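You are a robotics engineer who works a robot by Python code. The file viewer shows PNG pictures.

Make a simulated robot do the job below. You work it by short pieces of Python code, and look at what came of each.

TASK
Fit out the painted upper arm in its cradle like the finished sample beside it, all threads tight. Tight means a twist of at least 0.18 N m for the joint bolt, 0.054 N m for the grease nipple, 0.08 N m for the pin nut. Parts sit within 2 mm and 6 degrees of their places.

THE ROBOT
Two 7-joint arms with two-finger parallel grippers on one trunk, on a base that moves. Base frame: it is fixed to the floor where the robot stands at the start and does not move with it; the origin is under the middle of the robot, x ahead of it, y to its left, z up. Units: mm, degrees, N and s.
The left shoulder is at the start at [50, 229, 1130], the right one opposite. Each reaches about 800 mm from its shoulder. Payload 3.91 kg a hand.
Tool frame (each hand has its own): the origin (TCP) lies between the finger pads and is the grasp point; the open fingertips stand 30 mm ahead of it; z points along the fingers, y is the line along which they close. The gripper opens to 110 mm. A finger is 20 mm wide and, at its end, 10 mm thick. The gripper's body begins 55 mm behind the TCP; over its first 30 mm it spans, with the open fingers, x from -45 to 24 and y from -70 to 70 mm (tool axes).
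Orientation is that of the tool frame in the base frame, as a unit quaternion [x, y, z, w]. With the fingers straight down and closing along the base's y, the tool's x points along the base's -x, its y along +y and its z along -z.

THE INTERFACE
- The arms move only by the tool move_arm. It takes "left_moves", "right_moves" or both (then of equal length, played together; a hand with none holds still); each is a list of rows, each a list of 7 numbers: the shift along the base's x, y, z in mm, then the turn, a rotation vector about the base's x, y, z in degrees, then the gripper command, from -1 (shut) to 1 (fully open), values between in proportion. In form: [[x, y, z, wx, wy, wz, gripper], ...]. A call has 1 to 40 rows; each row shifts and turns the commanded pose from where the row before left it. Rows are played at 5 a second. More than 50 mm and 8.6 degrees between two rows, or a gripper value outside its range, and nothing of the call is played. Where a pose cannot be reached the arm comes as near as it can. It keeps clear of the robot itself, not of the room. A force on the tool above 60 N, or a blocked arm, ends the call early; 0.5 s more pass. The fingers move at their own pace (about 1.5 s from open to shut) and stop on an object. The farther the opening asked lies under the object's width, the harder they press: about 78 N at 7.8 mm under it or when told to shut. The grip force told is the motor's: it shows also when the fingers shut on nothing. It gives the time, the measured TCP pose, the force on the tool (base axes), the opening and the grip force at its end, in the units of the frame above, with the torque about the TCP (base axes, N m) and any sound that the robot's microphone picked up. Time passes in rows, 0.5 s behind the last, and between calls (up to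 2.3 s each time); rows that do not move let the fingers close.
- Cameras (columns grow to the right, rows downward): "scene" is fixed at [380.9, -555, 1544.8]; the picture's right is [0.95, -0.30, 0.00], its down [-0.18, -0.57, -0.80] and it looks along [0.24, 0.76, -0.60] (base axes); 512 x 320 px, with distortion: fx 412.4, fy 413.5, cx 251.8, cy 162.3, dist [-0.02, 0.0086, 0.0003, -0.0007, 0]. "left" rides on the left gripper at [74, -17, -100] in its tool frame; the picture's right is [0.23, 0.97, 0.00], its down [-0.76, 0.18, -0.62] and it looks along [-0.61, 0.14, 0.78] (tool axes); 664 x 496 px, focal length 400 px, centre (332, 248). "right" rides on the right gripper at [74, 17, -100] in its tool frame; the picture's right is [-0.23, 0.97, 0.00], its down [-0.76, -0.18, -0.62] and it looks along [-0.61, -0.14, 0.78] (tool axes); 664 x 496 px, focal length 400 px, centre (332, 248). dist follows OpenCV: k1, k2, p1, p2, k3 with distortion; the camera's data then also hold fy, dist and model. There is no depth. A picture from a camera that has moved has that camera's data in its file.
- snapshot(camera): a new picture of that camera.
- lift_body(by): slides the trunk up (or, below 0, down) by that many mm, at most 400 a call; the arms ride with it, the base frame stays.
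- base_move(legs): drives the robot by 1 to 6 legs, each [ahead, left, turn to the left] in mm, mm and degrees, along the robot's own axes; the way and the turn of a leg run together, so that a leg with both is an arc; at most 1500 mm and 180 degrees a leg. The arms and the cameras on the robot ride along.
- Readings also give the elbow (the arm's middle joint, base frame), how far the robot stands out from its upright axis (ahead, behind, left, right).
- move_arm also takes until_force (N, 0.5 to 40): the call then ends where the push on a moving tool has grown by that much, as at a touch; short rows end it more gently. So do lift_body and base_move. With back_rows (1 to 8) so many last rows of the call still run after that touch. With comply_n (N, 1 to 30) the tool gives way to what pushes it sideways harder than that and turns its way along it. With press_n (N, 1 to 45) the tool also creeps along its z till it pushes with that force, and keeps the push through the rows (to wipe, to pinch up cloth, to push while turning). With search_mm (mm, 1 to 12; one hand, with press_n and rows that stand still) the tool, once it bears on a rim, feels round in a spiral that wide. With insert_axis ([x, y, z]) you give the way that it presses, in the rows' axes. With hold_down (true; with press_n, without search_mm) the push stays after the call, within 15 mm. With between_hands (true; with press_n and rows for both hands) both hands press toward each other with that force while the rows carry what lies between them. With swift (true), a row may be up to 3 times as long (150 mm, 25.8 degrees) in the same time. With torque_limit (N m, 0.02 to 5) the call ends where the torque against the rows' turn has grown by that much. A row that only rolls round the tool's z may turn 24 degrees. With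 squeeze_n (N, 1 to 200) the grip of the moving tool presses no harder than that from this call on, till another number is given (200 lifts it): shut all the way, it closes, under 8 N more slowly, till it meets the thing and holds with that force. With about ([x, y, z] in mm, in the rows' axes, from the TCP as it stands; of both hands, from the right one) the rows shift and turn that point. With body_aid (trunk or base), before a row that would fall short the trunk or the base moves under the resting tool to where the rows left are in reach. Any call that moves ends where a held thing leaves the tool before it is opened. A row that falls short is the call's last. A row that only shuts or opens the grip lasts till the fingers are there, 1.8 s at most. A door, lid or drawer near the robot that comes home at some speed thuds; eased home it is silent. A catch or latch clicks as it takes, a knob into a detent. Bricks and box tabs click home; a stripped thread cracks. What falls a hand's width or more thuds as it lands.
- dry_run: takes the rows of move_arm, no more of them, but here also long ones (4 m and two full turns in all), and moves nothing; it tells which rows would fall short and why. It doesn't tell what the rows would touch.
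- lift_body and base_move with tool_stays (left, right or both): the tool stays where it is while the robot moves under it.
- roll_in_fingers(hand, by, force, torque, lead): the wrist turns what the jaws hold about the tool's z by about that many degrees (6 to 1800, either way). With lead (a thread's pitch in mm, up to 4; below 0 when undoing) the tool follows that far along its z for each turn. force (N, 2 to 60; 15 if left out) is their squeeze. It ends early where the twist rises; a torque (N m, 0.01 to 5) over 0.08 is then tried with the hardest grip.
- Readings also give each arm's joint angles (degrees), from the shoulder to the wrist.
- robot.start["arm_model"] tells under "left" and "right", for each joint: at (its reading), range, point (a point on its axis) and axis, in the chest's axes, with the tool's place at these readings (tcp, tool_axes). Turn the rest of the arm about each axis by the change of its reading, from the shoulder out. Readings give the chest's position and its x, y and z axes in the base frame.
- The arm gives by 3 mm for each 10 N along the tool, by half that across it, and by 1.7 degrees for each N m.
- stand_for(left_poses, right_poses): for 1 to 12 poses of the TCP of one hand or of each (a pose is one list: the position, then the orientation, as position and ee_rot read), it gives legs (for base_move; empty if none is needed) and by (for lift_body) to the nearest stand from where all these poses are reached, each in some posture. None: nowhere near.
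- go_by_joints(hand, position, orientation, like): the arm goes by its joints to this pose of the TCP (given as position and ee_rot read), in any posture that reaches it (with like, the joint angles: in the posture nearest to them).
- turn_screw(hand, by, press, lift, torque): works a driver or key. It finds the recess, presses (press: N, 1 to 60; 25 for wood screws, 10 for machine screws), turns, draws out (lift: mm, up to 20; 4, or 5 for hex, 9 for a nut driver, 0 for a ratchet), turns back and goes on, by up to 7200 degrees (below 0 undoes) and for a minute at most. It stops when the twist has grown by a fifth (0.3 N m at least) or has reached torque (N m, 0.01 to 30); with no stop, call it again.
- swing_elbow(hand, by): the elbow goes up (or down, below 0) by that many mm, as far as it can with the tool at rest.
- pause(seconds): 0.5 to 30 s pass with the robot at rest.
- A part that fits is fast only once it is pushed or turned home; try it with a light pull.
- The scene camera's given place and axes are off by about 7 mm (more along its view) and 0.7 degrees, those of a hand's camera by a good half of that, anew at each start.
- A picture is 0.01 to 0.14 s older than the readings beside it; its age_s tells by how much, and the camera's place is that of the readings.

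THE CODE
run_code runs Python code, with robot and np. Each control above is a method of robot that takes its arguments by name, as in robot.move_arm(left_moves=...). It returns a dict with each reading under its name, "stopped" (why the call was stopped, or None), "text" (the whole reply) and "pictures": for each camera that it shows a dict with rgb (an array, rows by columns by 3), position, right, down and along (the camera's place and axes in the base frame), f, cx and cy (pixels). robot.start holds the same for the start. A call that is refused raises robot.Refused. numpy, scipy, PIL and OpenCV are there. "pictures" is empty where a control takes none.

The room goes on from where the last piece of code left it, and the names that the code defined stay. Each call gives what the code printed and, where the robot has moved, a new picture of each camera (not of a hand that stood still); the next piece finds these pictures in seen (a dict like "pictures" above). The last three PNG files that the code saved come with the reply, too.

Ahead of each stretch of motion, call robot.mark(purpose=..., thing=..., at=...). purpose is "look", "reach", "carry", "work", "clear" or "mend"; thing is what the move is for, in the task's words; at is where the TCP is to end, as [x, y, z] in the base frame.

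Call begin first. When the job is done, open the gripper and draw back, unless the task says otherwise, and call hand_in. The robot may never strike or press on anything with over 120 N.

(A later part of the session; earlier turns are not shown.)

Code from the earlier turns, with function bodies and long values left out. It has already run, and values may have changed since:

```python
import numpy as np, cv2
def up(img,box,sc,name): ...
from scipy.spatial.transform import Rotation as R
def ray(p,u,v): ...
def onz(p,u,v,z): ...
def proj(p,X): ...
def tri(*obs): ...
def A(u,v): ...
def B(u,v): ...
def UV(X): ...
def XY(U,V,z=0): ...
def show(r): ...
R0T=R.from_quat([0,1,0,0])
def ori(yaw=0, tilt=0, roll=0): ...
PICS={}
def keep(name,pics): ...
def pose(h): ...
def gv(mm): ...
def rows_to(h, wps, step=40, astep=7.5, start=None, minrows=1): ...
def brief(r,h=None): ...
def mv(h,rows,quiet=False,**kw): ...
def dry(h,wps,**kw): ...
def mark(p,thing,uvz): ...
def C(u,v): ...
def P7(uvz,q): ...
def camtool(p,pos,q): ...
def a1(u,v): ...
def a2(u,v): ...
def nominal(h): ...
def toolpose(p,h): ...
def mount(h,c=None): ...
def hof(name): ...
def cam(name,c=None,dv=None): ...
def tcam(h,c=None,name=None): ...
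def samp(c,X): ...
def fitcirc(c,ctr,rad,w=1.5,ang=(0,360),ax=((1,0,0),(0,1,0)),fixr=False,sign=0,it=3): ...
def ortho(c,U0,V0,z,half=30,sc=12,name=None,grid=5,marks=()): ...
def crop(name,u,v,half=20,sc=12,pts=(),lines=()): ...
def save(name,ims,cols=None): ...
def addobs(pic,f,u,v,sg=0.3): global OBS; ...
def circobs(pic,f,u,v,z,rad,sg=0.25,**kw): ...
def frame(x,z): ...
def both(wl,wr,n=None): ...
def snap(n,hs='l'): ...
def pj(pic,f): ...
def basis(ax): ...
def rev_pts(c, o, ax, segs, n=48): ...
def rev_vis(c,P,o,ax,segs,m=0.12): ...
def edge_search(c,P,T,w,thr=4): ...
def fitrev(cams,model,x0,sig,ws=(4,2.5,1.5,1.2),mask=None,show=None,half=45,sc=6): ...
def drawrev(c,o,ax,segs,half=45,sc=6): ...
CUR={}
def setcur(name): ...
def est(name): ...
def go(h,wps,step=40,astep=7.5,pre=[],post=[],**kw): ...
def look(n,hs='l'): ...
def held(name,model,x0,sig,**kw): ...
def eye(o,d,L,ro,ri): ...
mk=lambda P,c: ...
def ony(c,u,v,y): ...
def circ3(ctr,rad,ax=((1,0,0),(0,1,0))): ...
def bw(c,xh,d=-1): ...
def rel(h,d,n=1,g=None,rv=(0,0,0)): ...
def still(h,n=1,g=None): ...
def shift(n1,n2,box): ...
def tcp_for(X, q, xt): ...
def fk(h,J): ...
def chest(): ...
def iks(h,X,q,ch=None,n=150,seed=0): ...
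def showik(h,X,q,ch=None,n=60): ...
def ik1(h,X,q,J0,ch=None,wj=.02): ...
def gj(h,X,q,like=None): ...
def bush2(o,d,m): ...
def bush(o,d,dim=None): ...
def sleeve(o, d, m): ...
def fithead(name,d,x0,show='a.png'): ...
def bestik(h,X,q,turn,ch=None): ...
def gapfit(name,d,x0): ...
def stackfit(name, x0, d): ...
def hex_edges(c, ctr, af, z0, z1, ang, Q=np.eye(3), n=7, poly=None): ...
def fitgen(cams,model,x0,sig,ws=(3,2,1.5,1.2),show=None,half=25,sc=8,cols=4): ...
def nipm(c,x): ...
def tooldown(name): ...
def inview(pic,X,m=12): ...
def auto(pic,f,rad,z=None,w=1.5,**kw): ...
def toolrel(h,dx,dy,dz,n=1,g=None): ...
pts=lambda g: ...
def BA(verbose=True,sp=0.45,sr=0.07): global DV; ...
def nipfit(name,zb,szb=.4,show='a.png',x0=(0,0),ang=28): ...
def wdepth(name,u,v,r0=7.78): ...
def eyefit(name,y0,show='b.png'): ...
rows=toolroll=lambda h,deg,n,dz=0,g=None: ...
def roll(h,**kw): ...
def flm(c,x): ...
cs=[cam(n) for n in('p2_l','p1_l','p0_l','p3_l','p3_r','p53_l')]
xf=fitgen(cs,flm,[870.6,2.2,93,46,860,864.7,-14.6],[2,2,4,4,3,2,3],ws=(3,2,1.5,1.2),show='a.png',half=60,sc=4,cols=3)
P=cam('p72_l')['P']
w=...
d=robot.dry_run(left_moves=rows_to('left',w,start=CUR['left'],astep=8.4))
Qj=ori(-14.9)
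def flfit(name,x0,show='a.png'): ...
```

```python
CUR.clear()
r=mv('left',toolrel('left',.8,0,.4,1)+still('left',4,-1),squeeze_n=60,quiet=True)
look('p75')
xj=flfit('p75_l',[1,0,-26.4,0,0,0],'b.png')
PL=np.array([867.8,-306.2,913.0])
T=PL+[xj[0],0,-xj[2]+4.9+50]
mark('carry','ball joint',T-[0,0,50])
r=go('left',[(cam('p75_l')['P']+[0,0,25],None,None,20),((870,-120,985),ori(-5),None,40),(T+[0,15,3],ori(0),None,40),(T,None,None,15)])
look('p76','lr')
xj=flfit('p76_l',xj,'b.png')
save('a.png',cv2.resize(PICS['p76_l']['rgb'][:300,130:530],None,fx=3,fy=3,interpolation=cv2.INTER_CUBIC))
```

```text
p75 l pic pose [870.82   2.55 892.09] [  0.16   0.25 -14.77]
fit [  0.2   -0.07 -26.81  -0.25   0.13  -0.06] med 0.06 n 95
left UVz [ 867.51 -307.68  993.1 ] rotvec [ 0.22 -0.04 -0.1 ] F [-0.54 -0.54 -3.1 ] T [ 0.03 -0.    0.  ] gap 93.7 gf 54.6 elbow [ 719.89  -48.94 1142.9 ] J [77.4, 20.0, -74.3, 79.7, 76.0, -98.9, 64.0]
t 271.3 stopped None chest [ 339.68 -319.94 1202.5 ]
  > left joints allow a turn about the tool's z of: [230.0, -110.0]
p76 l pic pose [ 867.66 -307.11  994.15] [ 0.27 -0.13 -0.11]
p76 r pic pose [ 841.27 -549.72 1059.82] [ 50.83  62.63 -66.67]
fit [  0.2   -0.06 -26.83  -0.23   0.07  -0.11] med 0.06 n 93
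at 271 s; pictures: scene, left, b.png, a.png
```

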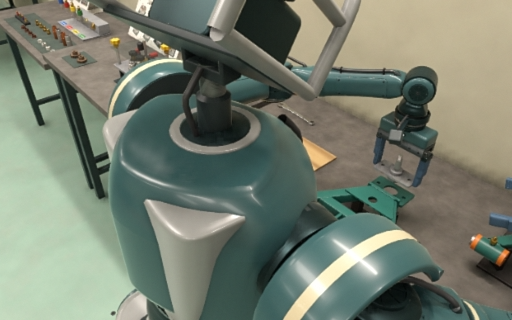

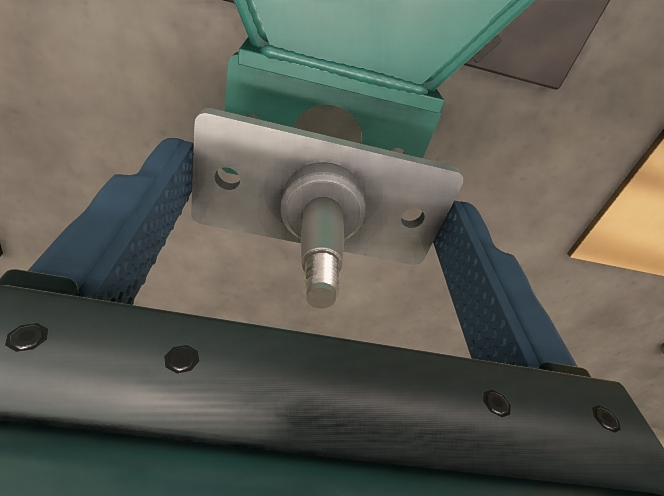

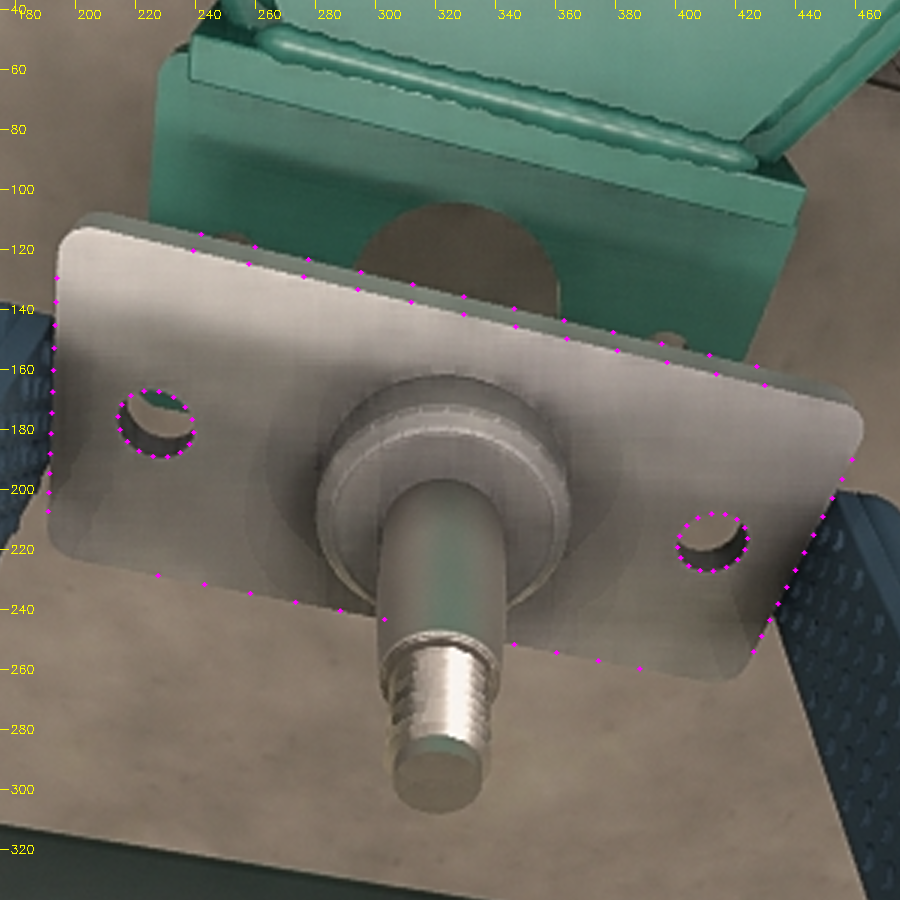

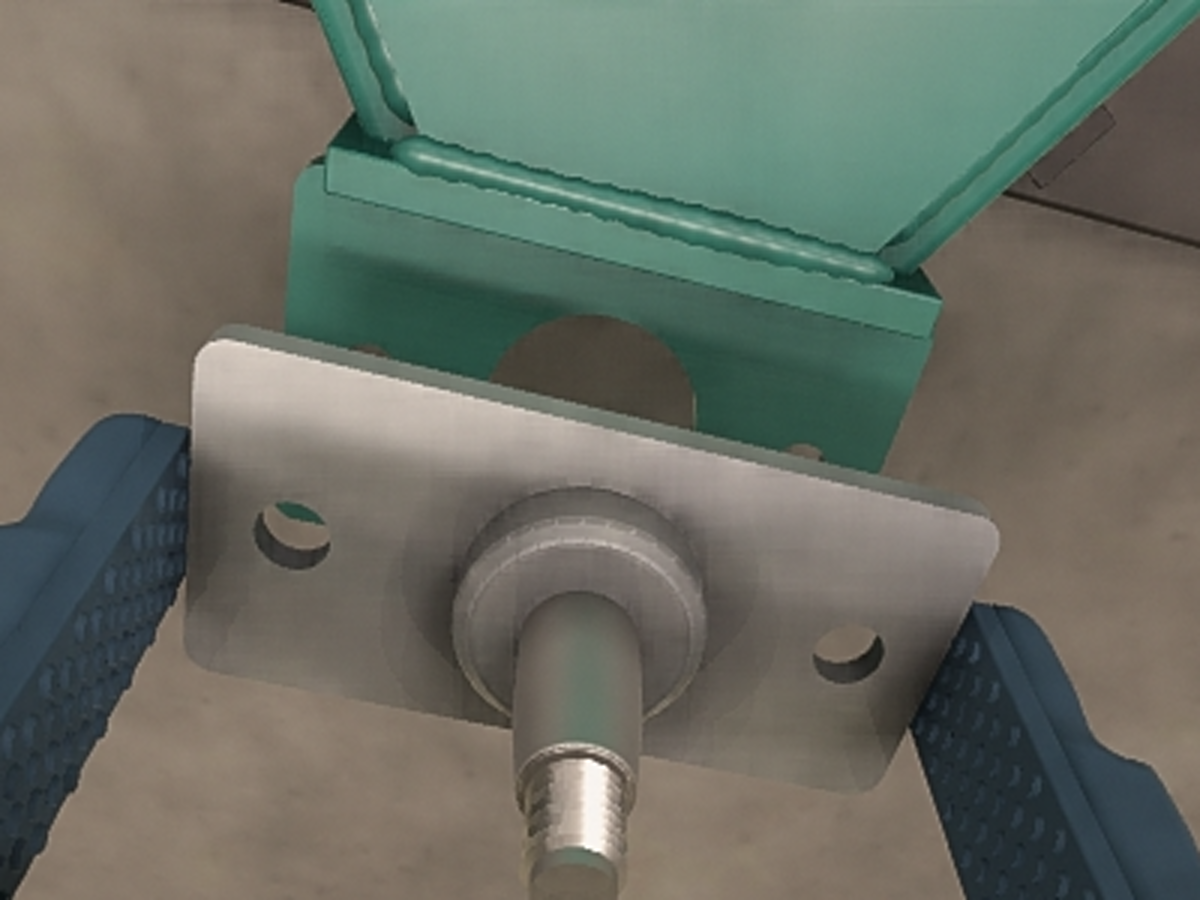

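```python
c=cam('p76_l')
X,rr,e=fitcirc(c,[867.8,-306.2,913],16.85,w=2,ang=(115,245),fixr=True);print(X,rr,e)
X2,rr,e=fitcirc(c,X,16.85,w=.8,ang=(105,250));print(X2,rr,e)
for nm,uv in(('lipR far',(238.8,63.8)),('lipL far',(440.3,112.3)),('lipR near',(238.8,49.3)),('lipL near',(443.7,99.3))): print(nm,onz(c,*uv,929))
save('a.png',[ortho(c,850,-306,929,(25,55),10),ortho(c,850,-306,913,(25,55),10)],1)
N=c['P']+c['Q']@[xj[0],-xj[1],-xj[2]+4.9];print('flange underside',N,R.from_matrix(c['Q']@R0T.inv().as_matrix()).as_rotvec(degrees=True))
```

```text
[ 867.75 -306.3   913.  ] 16.85 0.013906456001018697
[ 867.94 -306.3   913.  ] 17.01017786028818 0.052633243933165375
lipR far [ 838.89 -347.32  929.  ]
lipL far [ 838.15 -264.58  929.  ]
lipR near [ 833.77 -347.81  929.  ]
lipL near [ 832.88 -265.36  929.  ]
flange underside [ 867.43 -307.2   961.9 ] [ 0.25 -0.09 -0.1 ]
at 271 s; pictures: a.png
```

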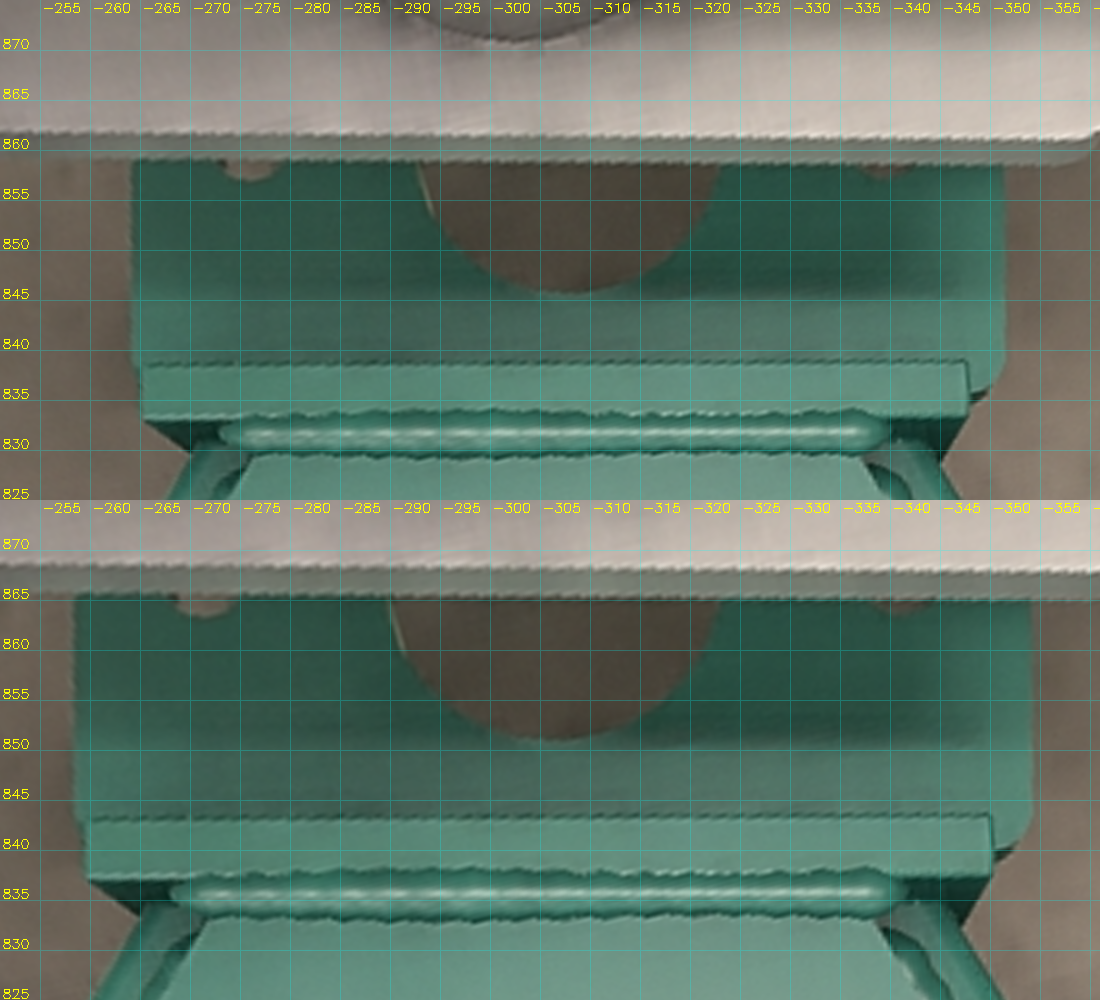

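```python
Qp=ori(0.55)
r=go('left',[(c['P']+[.3,.8,-31],Qp,None,11)])
look('p77','lr')
def lipfit(name,z=929):
    c=cam(name)
    def m(c,x):
        P,T,v=hex_edges(c,x[:2],0,z-5,z+x[4],x[2],poly=[(-5.5,-x[3]),(0,-x[3]),(0,x[3]),(-5.5,x[3])],n=14)
        return P,T,v&(P[:,2]>z+x[4]-.01)&(P[:,0]>x[0]-5.1)
    return fitgen([c],m,[838.7,-306.2,.35,41.3,0],[2,2,1,.5,.05],ws=(4,3,2,1.5,1.2),show='b.png',half=150,sc=3)
l76=lipfit('p76_l');l77=lipfit('p77_l')
c=cam('p77_l');N=c['P']+c['Q']@[xj[0],-xj[1],-xj[2]+4.9]
print('hole',X[:2]+l77[:2]-l76[:2],'flange',N,'yaw',R.from_matrix(c['Q']@R0T.inv().as_matrix()).as_rotvec(degrees=True)[2]+xj[3],l77[2])
save('a.png',crop('p77_r',432,100,(70,60),8))
```

```text
left UVz [ 867.66 -306.77  962.6 ] rotvec [-0.25 -0.07  0.6 ] F [-0.5   0.09 -2.4 ] T [-0.01  0.   -0.02] gap 93.7 gf 54.3 elbow [ 716.79  -48.33 1127.9 ] J [74.3, 20.3, -75.2, 79.5, 73.8, -95.8, 64.2]
t 272.3 stopped None chest [ 339.72 -319.85 1202.6 ]
  > left joints allow a turn about the tool's z of: [230.0, -110.0]
p77 l pic pose [ 867.28 -305.84  962.81] [-0.21 -0.13  0.73]
p77 r pic pose [ 841.33 -549.64 1060.  ] [ 50.84  62.62 -66.67]
fit [ 838.49 -306.42    0.2    41.2    -0.  ] med 0.07 n 47
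fit [ 838.26 -305.67   -0.01   40.96   -0.  ] med 0.07 n 47
hole [ 867.52 -305.54] flange [ 867.33 -306.38  930.98] yaw 0.4300784525736537 -0.01166326184223905
at 272 s; pictures: scene, left, b.png, a.png
```

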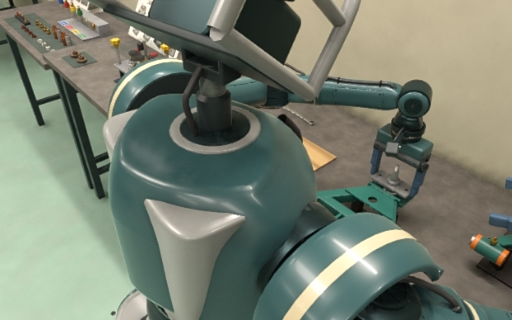

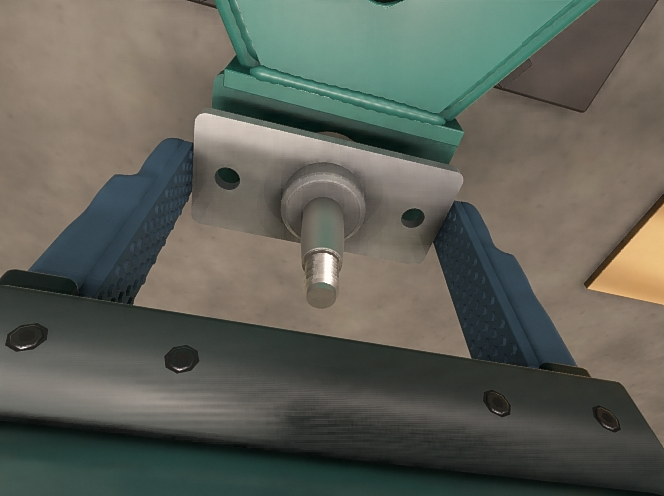

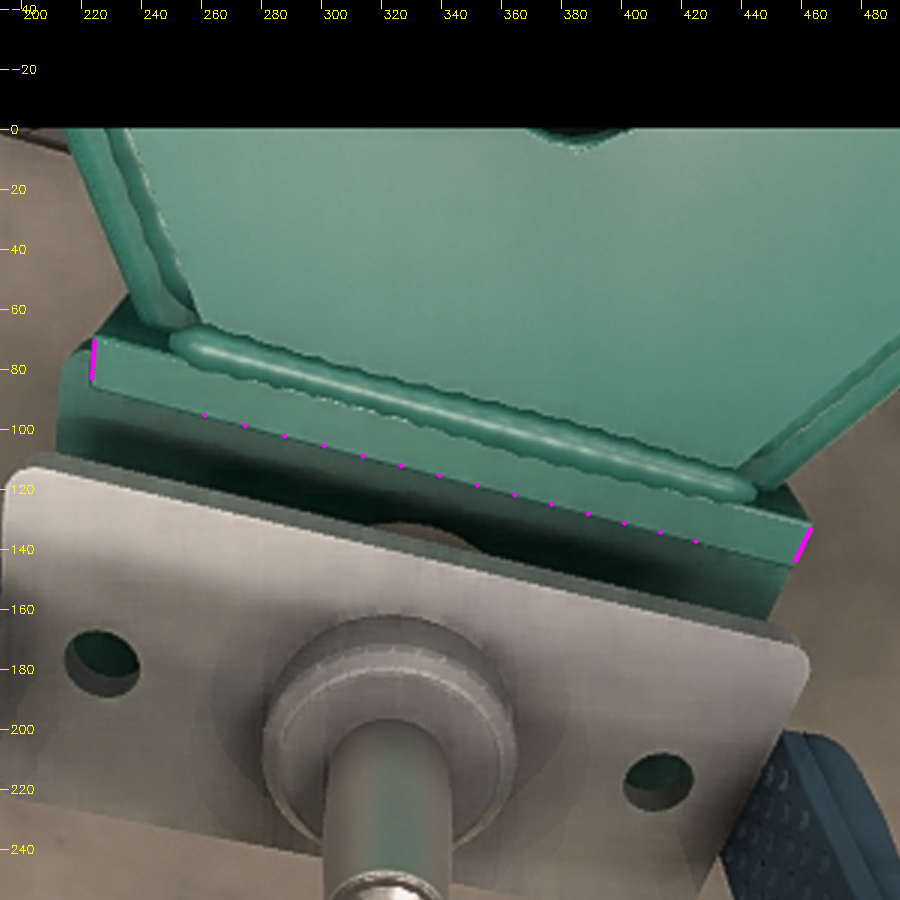

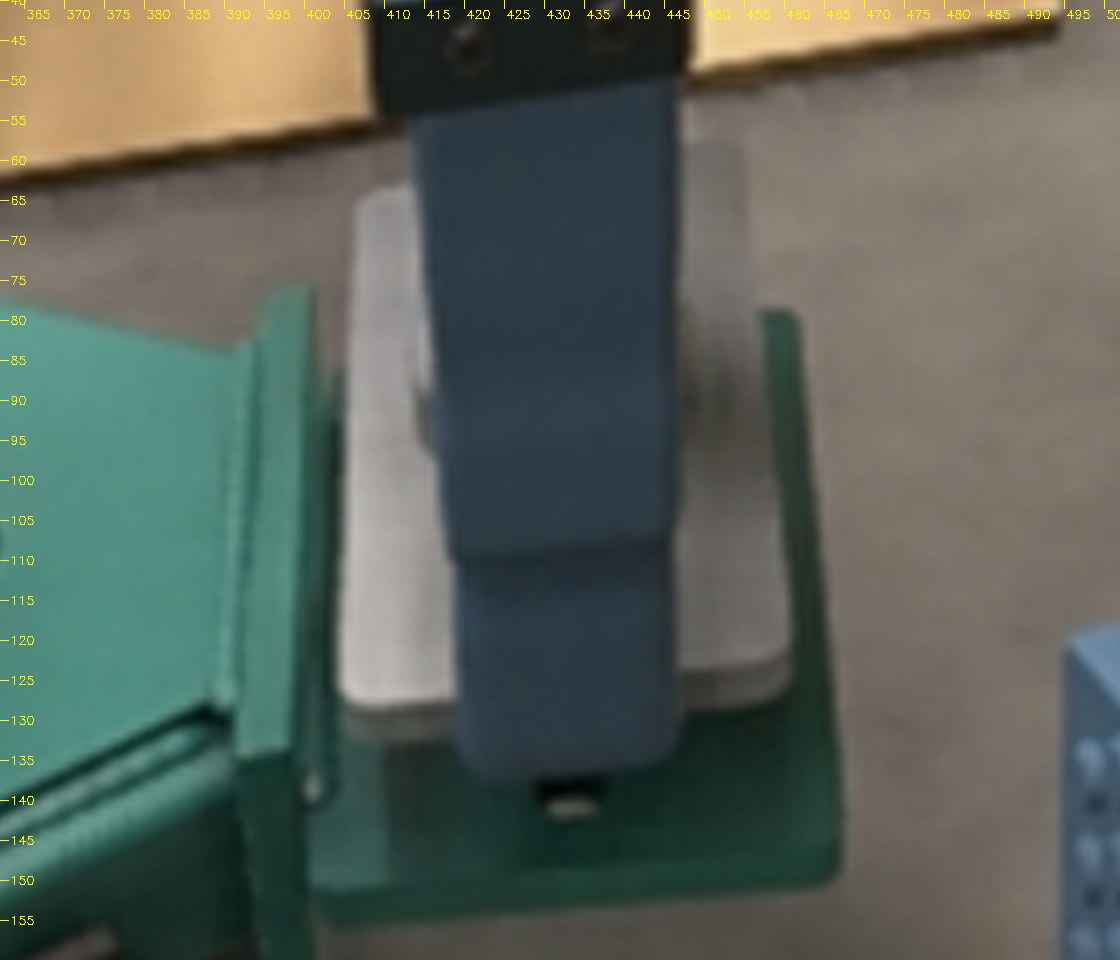

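```python
CUR.clear()
r=mv('left',rel('left',(.2,.8,-1.5),1,rv=(0,0,-.35))+rel('left',(0,0,-21),7),until_force=6)
look('p78','lr')
c=cam('p78_l');xj=flfit('p78_l',xj,'b.png');l78=lipfit('p78_l');N=c['P']+c['Q']@[xj[0],-xj[1],-xj[2]+4.9]
print('hole',X[:2]+l78[:2]-l76[:2],'flange',N,'yaw',R.from_matrix(c['Q']@R0T.inv().as_matrix()).as_rotvec(degrees=True)[2]+xj[3],l78[2])
save('a.png',[crop('p78_l',227,178,25,12),crop('p78_l',413,217,25,12),crop('p78_r',432,115,50,6)])
```

```text
left UVz [ 868.31 -306.49  945.1 ] rotvec [-0.13 -0.09  0.49] F [-0.37  0.15 -1.5 ] T [0.04 0.07 0.06] gap 93.7 gf 54.5 elbow [ 713.23  -47.   1116.6 ] J [72.6, 20.2, -75.9, 78.6, 72.4, -94.2, 63.5]
t 274.7 stopped stopped in row 8 (left hand): the force on the tool changed by as much as was asked; the commanded pose now lies on the row's line, as far along as the tool got chest [ 339.51 -320.09 1202.5 ]
  > left joints allow a turn about the tool's z of: [230.0, -110.0]
  > stopped in row 8 (left hand): the force on the tool changed by as much as was asked; the commanded pose now lies on the row's line, as far along as the tool got
p78 l pic pose [ 866.89 -305.76  944.95] [-0.03 -0.04  0.64]
p78 r pic pose [ 841.14 -549.75 1059.84] [ 50.85  62.64 -66.66]
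fit [  0.17  -0.04 -26.86  -0.19   0.02  -0.02] med 0.07 n 93
fit [ 838.27 -306.44    0.05   41.3    -0.  ] med 0.08 n 47
hole [ 867.52 -306.32] flange [ 867.46 -306.13  913.27] yaw 0.3762520931971287 0.04669711158932324
at 275 s; pictures: scene, left, b.png, a.png
```

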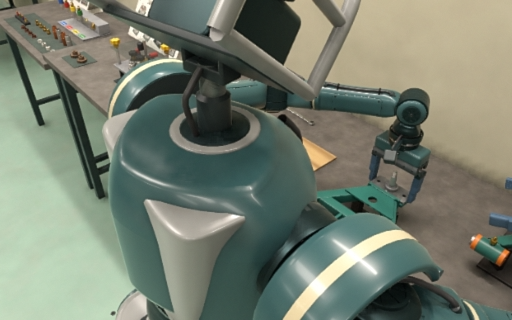

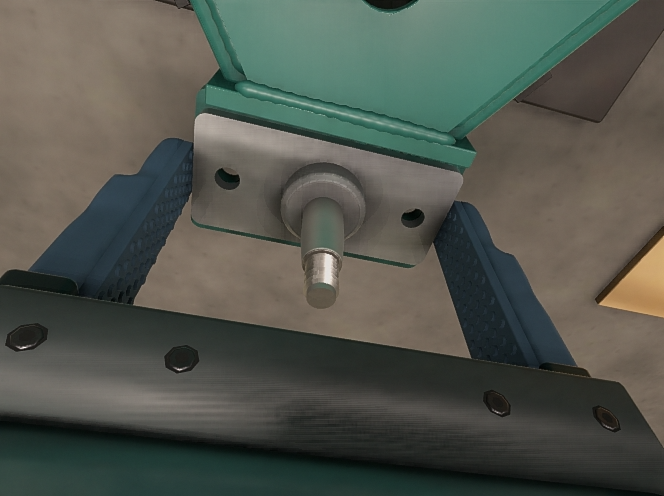

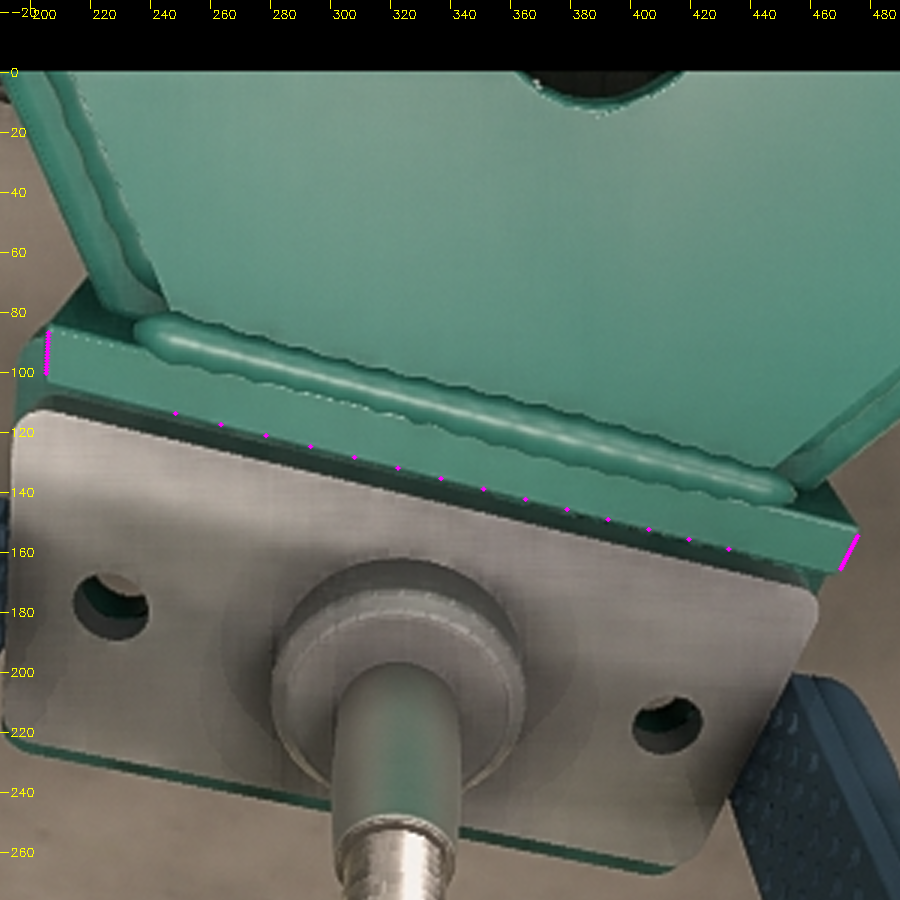

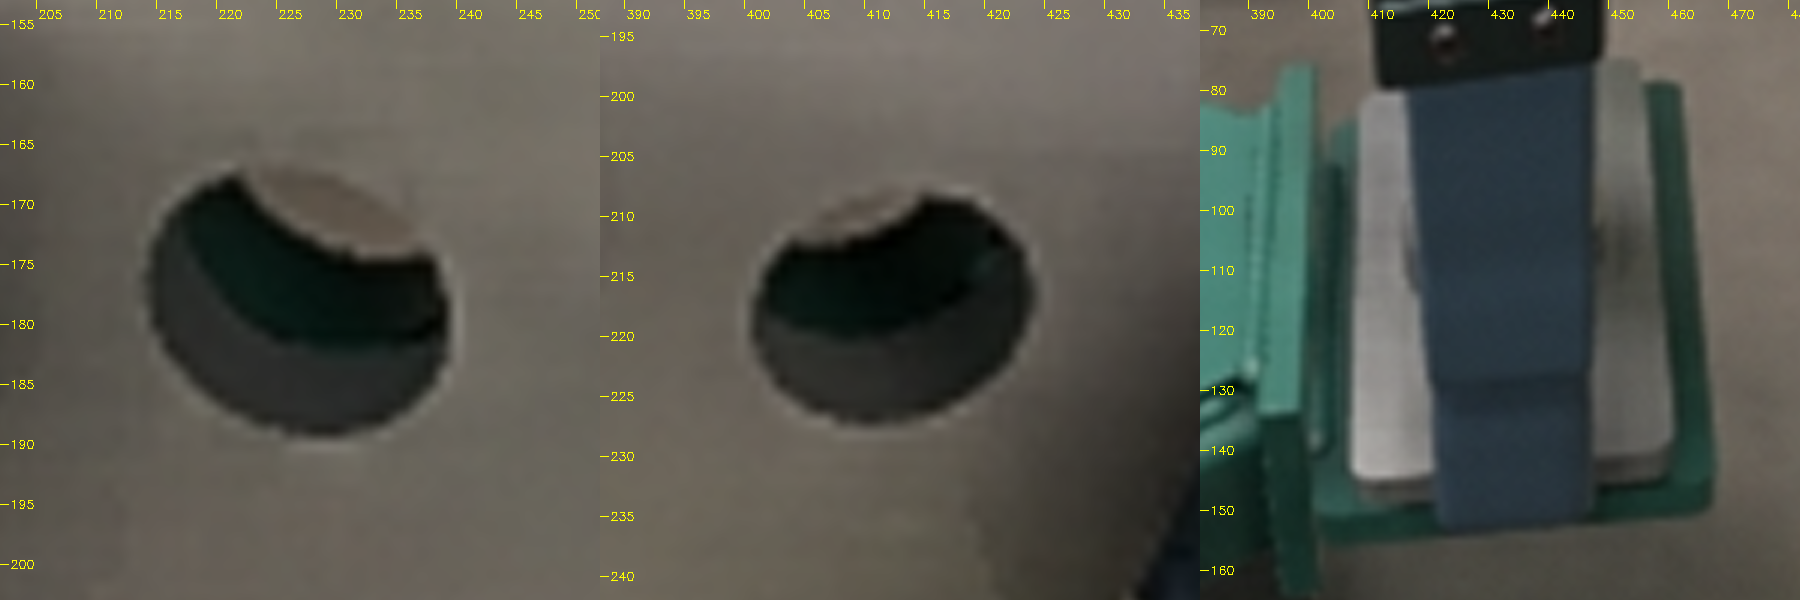

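```python
mark('work','ball joint',(867.6,-306.2,944.8))
CUR.clear()
r=mv('left',rel('left',(0,0,0),1,rv=(0,0,-.3))+rel('left',(0,0,-6),3),until_force=20)
look('p79','lr')
print(shift('p78_r','p79_r',(325,85,400,160)),shift('p78_r','p79_r',(215,255,410,290)))
c=cam('p79_l');xj=flfit('p79_l',xj,'b.png');l79=lipfit('p79_l');N=c['P']+c['Q']@[xj[0],-xj[1],-xj[2]+4.9]
print('hole',X[:2]+l79[:2]-l76[:2],'flange',N,'yaw',R.from_matrix(c['Q']@R0T.inv().as_matrix()).as_rotvec(degrees=True)[2]+xj[3],l79[2])
```

```text
left UVz [ 868.44 -306.44  944.8 ] rotvec [ 0.13  0.09 -0.1 ] F [-1.19 -0.27  9.5 ] T [ 0.17  0.17 -0.05] gap 93.7 gf 54.6 elbow [ 713.64  -47.06 1120.2 ] J [72.6, 20.0, -75.9, 78.1, 72.4, -94.3, 62.7]
t 275.8 stopped None chest [ 340.42 -320.78 1202.  ]
  > left joints allow a turn about the tool's z of: [230.0, -120.0]
p79 l pic pose [ 868.14 -306.51  945.1 ] [0.06 0.09 0.09]
p79 r pic pose [ 839.48 -549.62 1059.65] [ 50.68  62.57 -66.6 ]
(array([0.46, 0.41]), 0.996) (array([0.41, 0.11]), 0.997)
fit [  0.2   -0.07 -26.79  -0.33   0.21  -0.1 ] med 0.07 n 89
fit [ 838.93 -306.86    0.01   41.18   -0.  ] med 0.06 n 47
hole [ 868.18 -306.74] flange [ 868.04 -306.35  913.26] yaw -0.3313016598231232 0.008233157291887089
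at 276 s; pictures: scene, b.png
```

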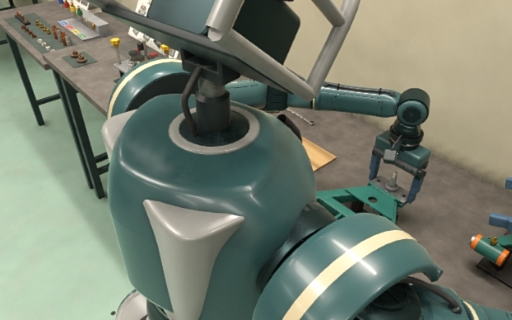

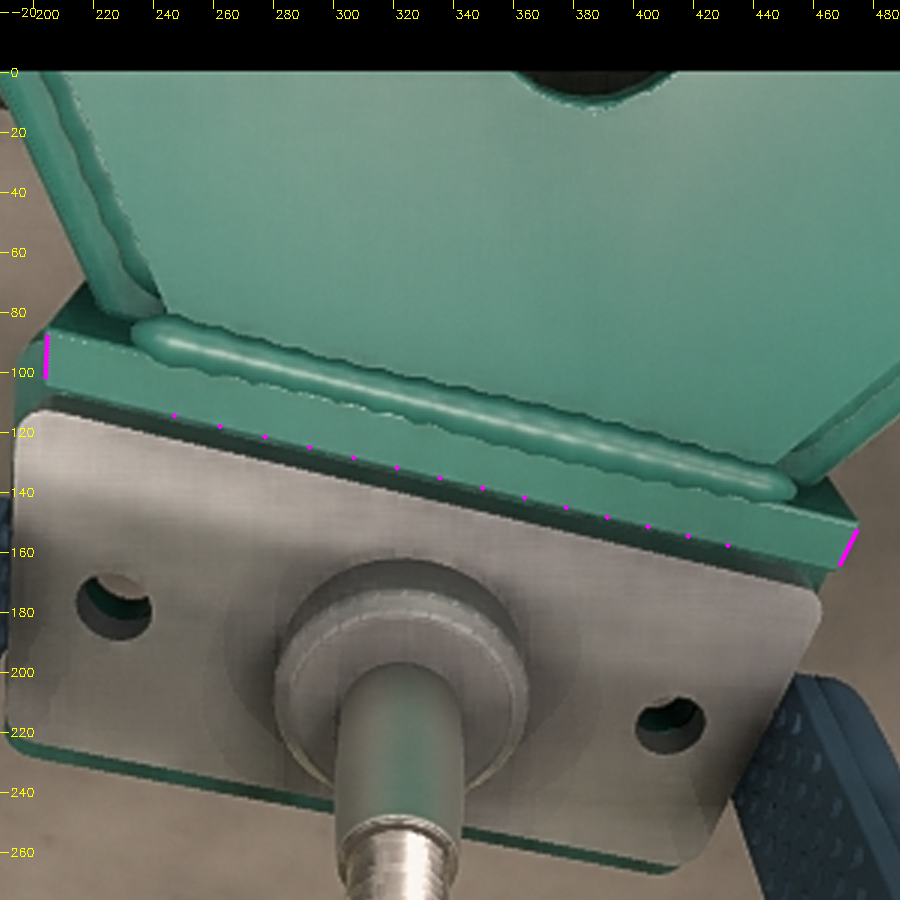

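```python
def pinm(x): return np.array([x[0],x[1],x[2]]),(0,0,1),[(0,x[3]-1.5,x[4],x[4],0),(x[3]-1.5,x[3],x[4],x[4]-1.5,0),(x[3],x[5],x[6],x[7],0),(x[5],x[8]-1,x[9],x[9],0),(x[8]-1,x[8],x[9],x[9]-1,0)]
xp=fitrev([tooldown('p74_l')],pinm,[1.57,.17,-26.71,8.5,14.2,36,7,6,52,5],[.05,.05,.05,2,1,4,1,1,4,1],ws=(6,4,3,2,1.5),show='a.png',half=90,sc=5)
def boltm(c,x):
    P,T,v=hex_edges(c,x[:2],x[2],x[3],x[4],x[5]);return P,T,v
cs=[cam(n) for n in('p12_l','p13_l','p47_l','p61_l')]
best=[]
for a0 in(0,20,40): best.append(fitgen(cs,boltm,[733.4,-45.8,13,862.3,867.7,a0],[2,2,1,2,2,30],ws=(4,3,2,1.5,1.2),show='b%d.png'%a0,half=30,sc=7))
```

```text
fit [  1.9    0.14 -26.71  10.59  14.59  36.54   7.07   6.04  51.97   3.94] med 0.21 n 429
fit [732.54 -44.68  12.86 862.81 868.46  -2.5 ] med 0.26 n 251
fit [732.55 -44.71  12.84 862.74 868.56   4.45] med 0.25 n 245
fit [732.55 -44.68  12.85 862.81 868.47  57.39] med 0.26 n 251
at 276 s; pictures: b0.png, b20.png, b40.png
```

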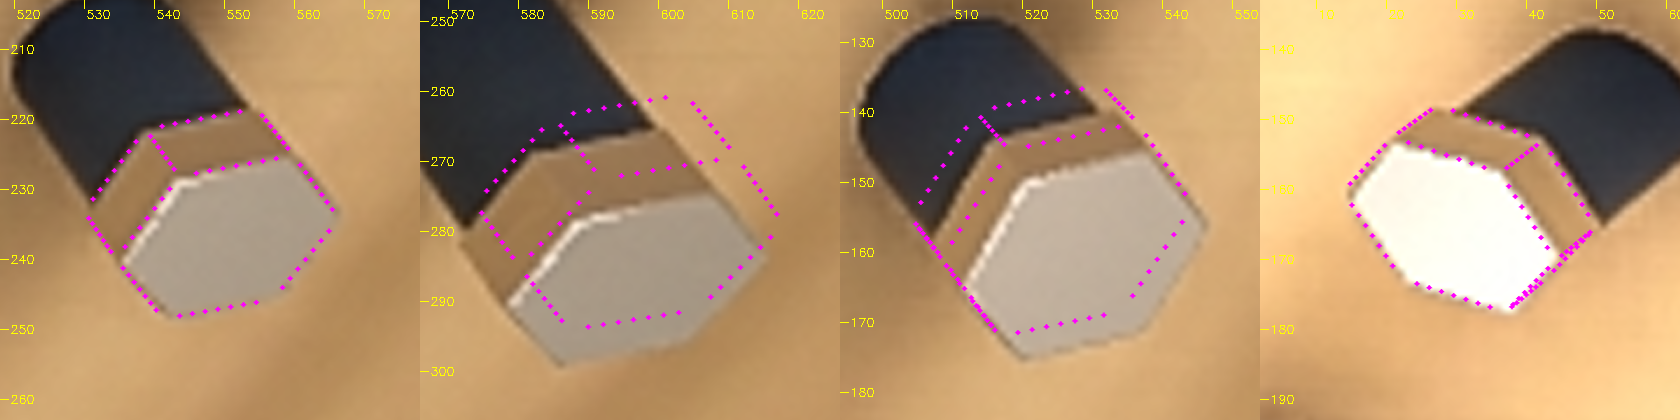

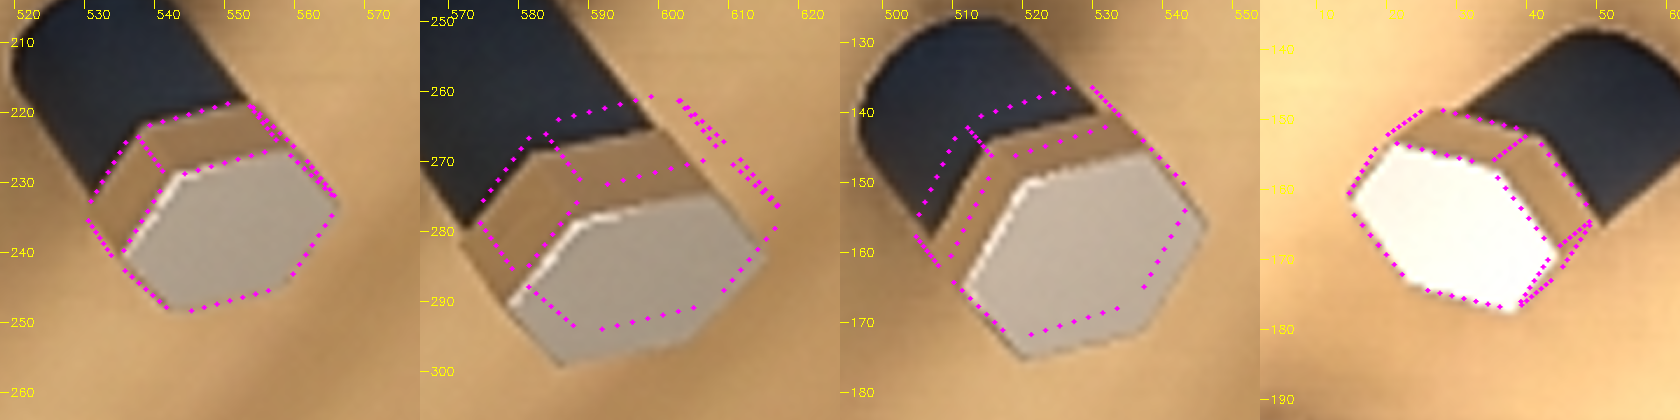

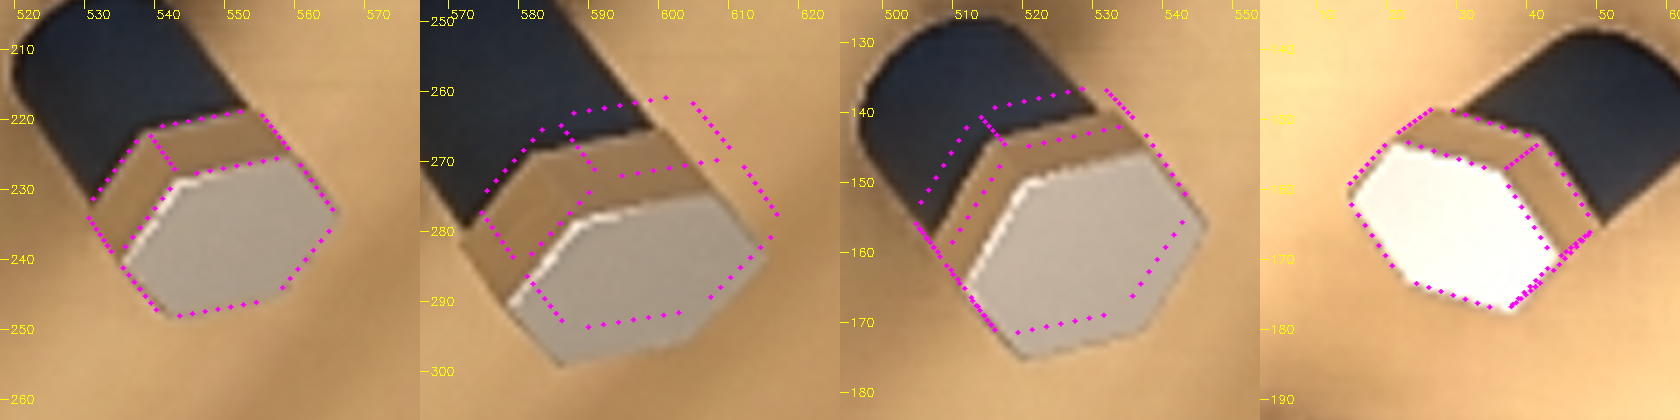

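```python
t=tcam('left',name='p55_l')
def onx(c,u,v,x):
    o,d=ray(c,u,v);return o+d*(x-o[0])/d[0]
for uv in[(282,162),(272,166),(266,185),(262,202),(248,203),(240,235),(230,270),(221,304),(368,181),(381,188),(388,215),(390,227),(406,233),(414,275),(430,340)]:
    print(uv,onx(t,*uv,9.5),onx(t,*uv,5))
save('a.png',[crop('p55_l',325,250,(130,110),4),crop('p69_r' if 'p69_r' in PICS else 'p63_r',232,35,40,11)])
CUR.clear()
mark('clear','ball joint',(867.8,-306,1005))
r=mv('left',rel('left',(0,0,5),2,rv=(0,0,.12))+still('left',2,1.0),quiet=True)
look('p80')
xj=flfit('p80_l',xj,'b.png');l80=lipfit('p80_l');c=cam('p80_l');N=c['P']+c['Q']@[xj[0],-xj[1],-xj[2]+4.9]
print('hole',X[:2]+l80[:2]-l76[:2],'flange',N,'yaw',R.from_matrix(c['Q']@R0T.inv().as_matrix()).as_rotvec(degrees=True)[2]+xj[3],l80[2])
```

```text
(282, 162) [  9.5  -17.05  30.22] [  5.   -17.15  39.04]
(272, 166) [  9.5  -20.09  25.72] [  5.   -20.4   34.22]
(266, 185) [  9.5  -20.47  12.41] [  5.   -20.81  20.02]
(262, 202) [  9.5  -20.38   2.27] [  5.   -20.71   9.18]
(248, 203) [  9.5  -24.21   0.25] [  5.   -24.8    7.03]
(240, 235) [  9.5  -23.79 -15.35] [  5.   -24.35  -9.62]
(230, 270) [  9.5  -23.69 -29.15] [  5.   -24.24 -24.36]
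(221, 304) [  9.5  -23.46 -40.05] [  5. -24. -36.]
(368, 181) [ 9.5  14.75 30.18] [ 5.   16.8  38.99]
(381, 188) [ 9.5  19.42 27.03] [ 5.   21.79 35.62]
(388, 215) [ 9.5  20.04  9.7 ] [ 5.   22.45 17.12]
(390, 227) [ 9.5  19.9   2.86] [ 5.   22.29  9.82]
(406, 233) [ 9.5  24.99  1.32] [ 5.   27.73  8.18]
(414, 275) [  9.5   24.23 -18.4 ] [  5.    26.92 -12.89]
(430, 340) [  9.5   24.3  -40.65] [  5.    27.   -36.64]
p80 l pic pose [ 868.82 -305.67  943.06] [0.08 0.13 0.12]
fit [ -0.01   0.01 -25.93  -0.17   0.01  -0.12] med 0.07 n 95
fit [ 837.81 -306.19   -0.01   40.99   -0.  ] med 0.08 n 47
hole [ 867.07 -306.07] flange [ 867.8  -305.95  912.35] yaw -0.16426264881099767 -0.007079510120695271
at 277 s; pictures: scene, left, b.png
```

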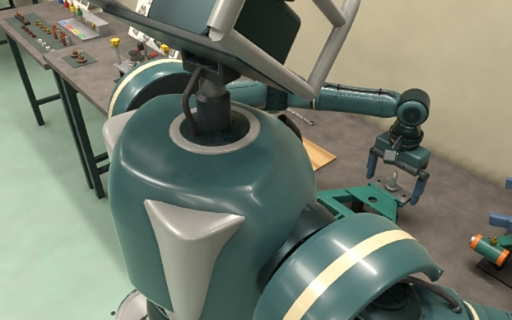

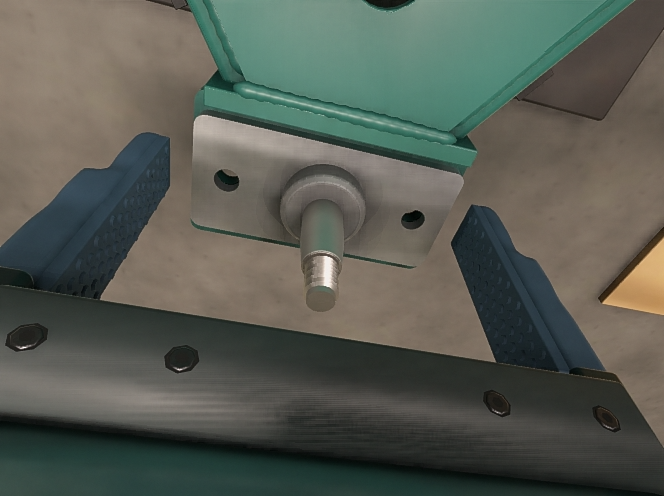

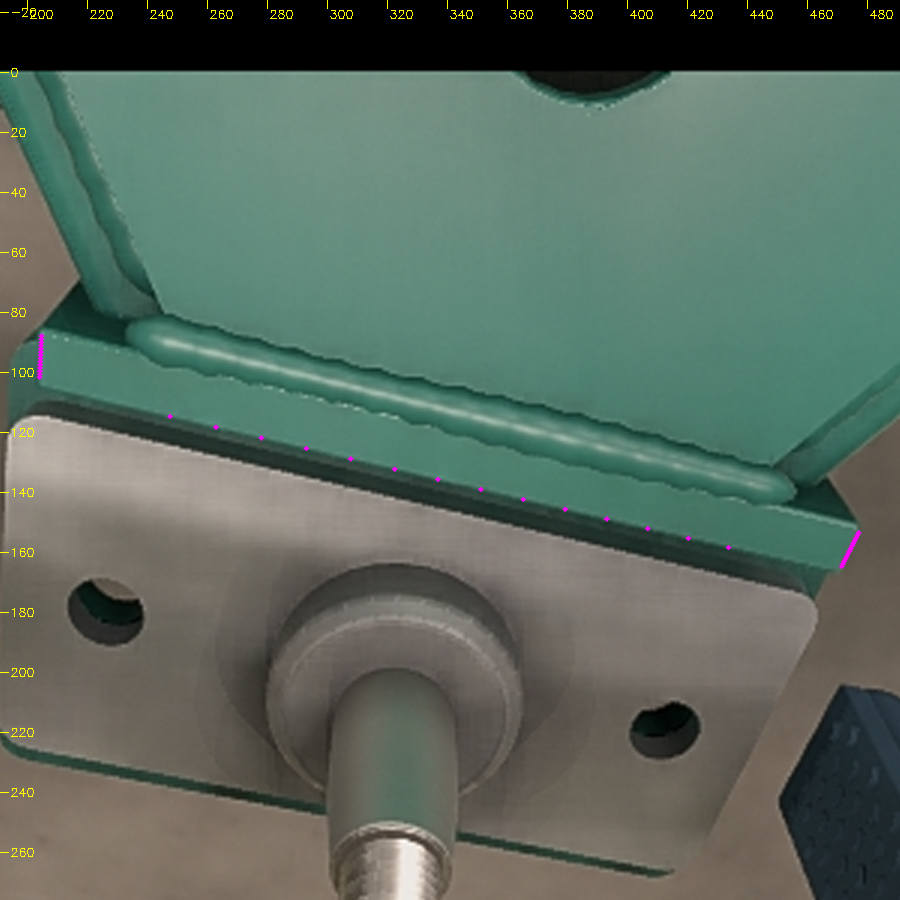

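```python
print(list(PICS.keys()))
save('a.png',[PICS['s1_r']['rgb'],PICS['p2_r']['rgb'],PICS['p44_l']['rgb'],PICS['p80_l']['rgb']],2)
save('b.png',[PICS['p64_l']['rgb'],PICS['p65_l']['rgb'],PICS['p66_l']['rgb'],PICS['p45_l']['rgb']],2)
```

```text
['p0_s', 'p0_r', 'p0_l', 'p1_s', 'p1_r', 'p1_l', 's1', 'p2_l', 'p2_r', 's1_r', 'p3_l', 'p3_r', '_t', 'p4_l', 'p5_l', 'p6_l', 'p7_l', 'p7_r', 'p8_l', 'p8_r', 'p9_l', 'p9_r', 'p10_l', 'p11_l', 'p11_r', 'p12_l', 'p13_l', 'p14_l', 'p14_r', 'p15_l', 'p15_r', 'p16_l', 'p16_r', 'p17_l', 'p18_l', 'p19_l', 'p20_l', 'p21_l', 'p21_r', 'p22_l', 'p23_l', 'p24_l', 'p25_l', 'p26_l', 'p26_r', 'p27_l', 'p28_l', 'p29_l', 'p30_l', 'p31_l', 'p32_l', 'p33_l', 'p33_r', 'p34_l', 'p34_r', 'p35_l', 'p36_l', 'p37_l', 'p38_l', 'p39_l', 'p40_l', 'p41_l', 'p42_l', 'p43_l', 'p44_l', 'p45_l', 'p46_l', 'p47_l', 'p47_r', 'p48_l', 'p49_l', 'p50_l', 'p51_l', 'p52_l', 'p53_l', 'p54_l', 'p55_l', 'p56_l', 'p57_l', 'p58_l', 'p58_r', 'p59_l', 'p59_r', 'p60_l', 'p61_l', 'p61_r', 'p62_l', 'p63_l', 'p63_r', 'p64_l', 'p65_l', 'p66_l', 'p67_l', 'p68_l', 'p69_l', 'p70_l', 'p71_l', 'p72_l', 'p73_l', 'p74_l', 'p75_l', 'p76_l', 'p76_r', 'p77_l', 'p77_r', 'p78_l', 'p78_r', 'p79_l', 'p79_r', 'p80_l']
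at 277 s; pictures: a.png, b.png
```

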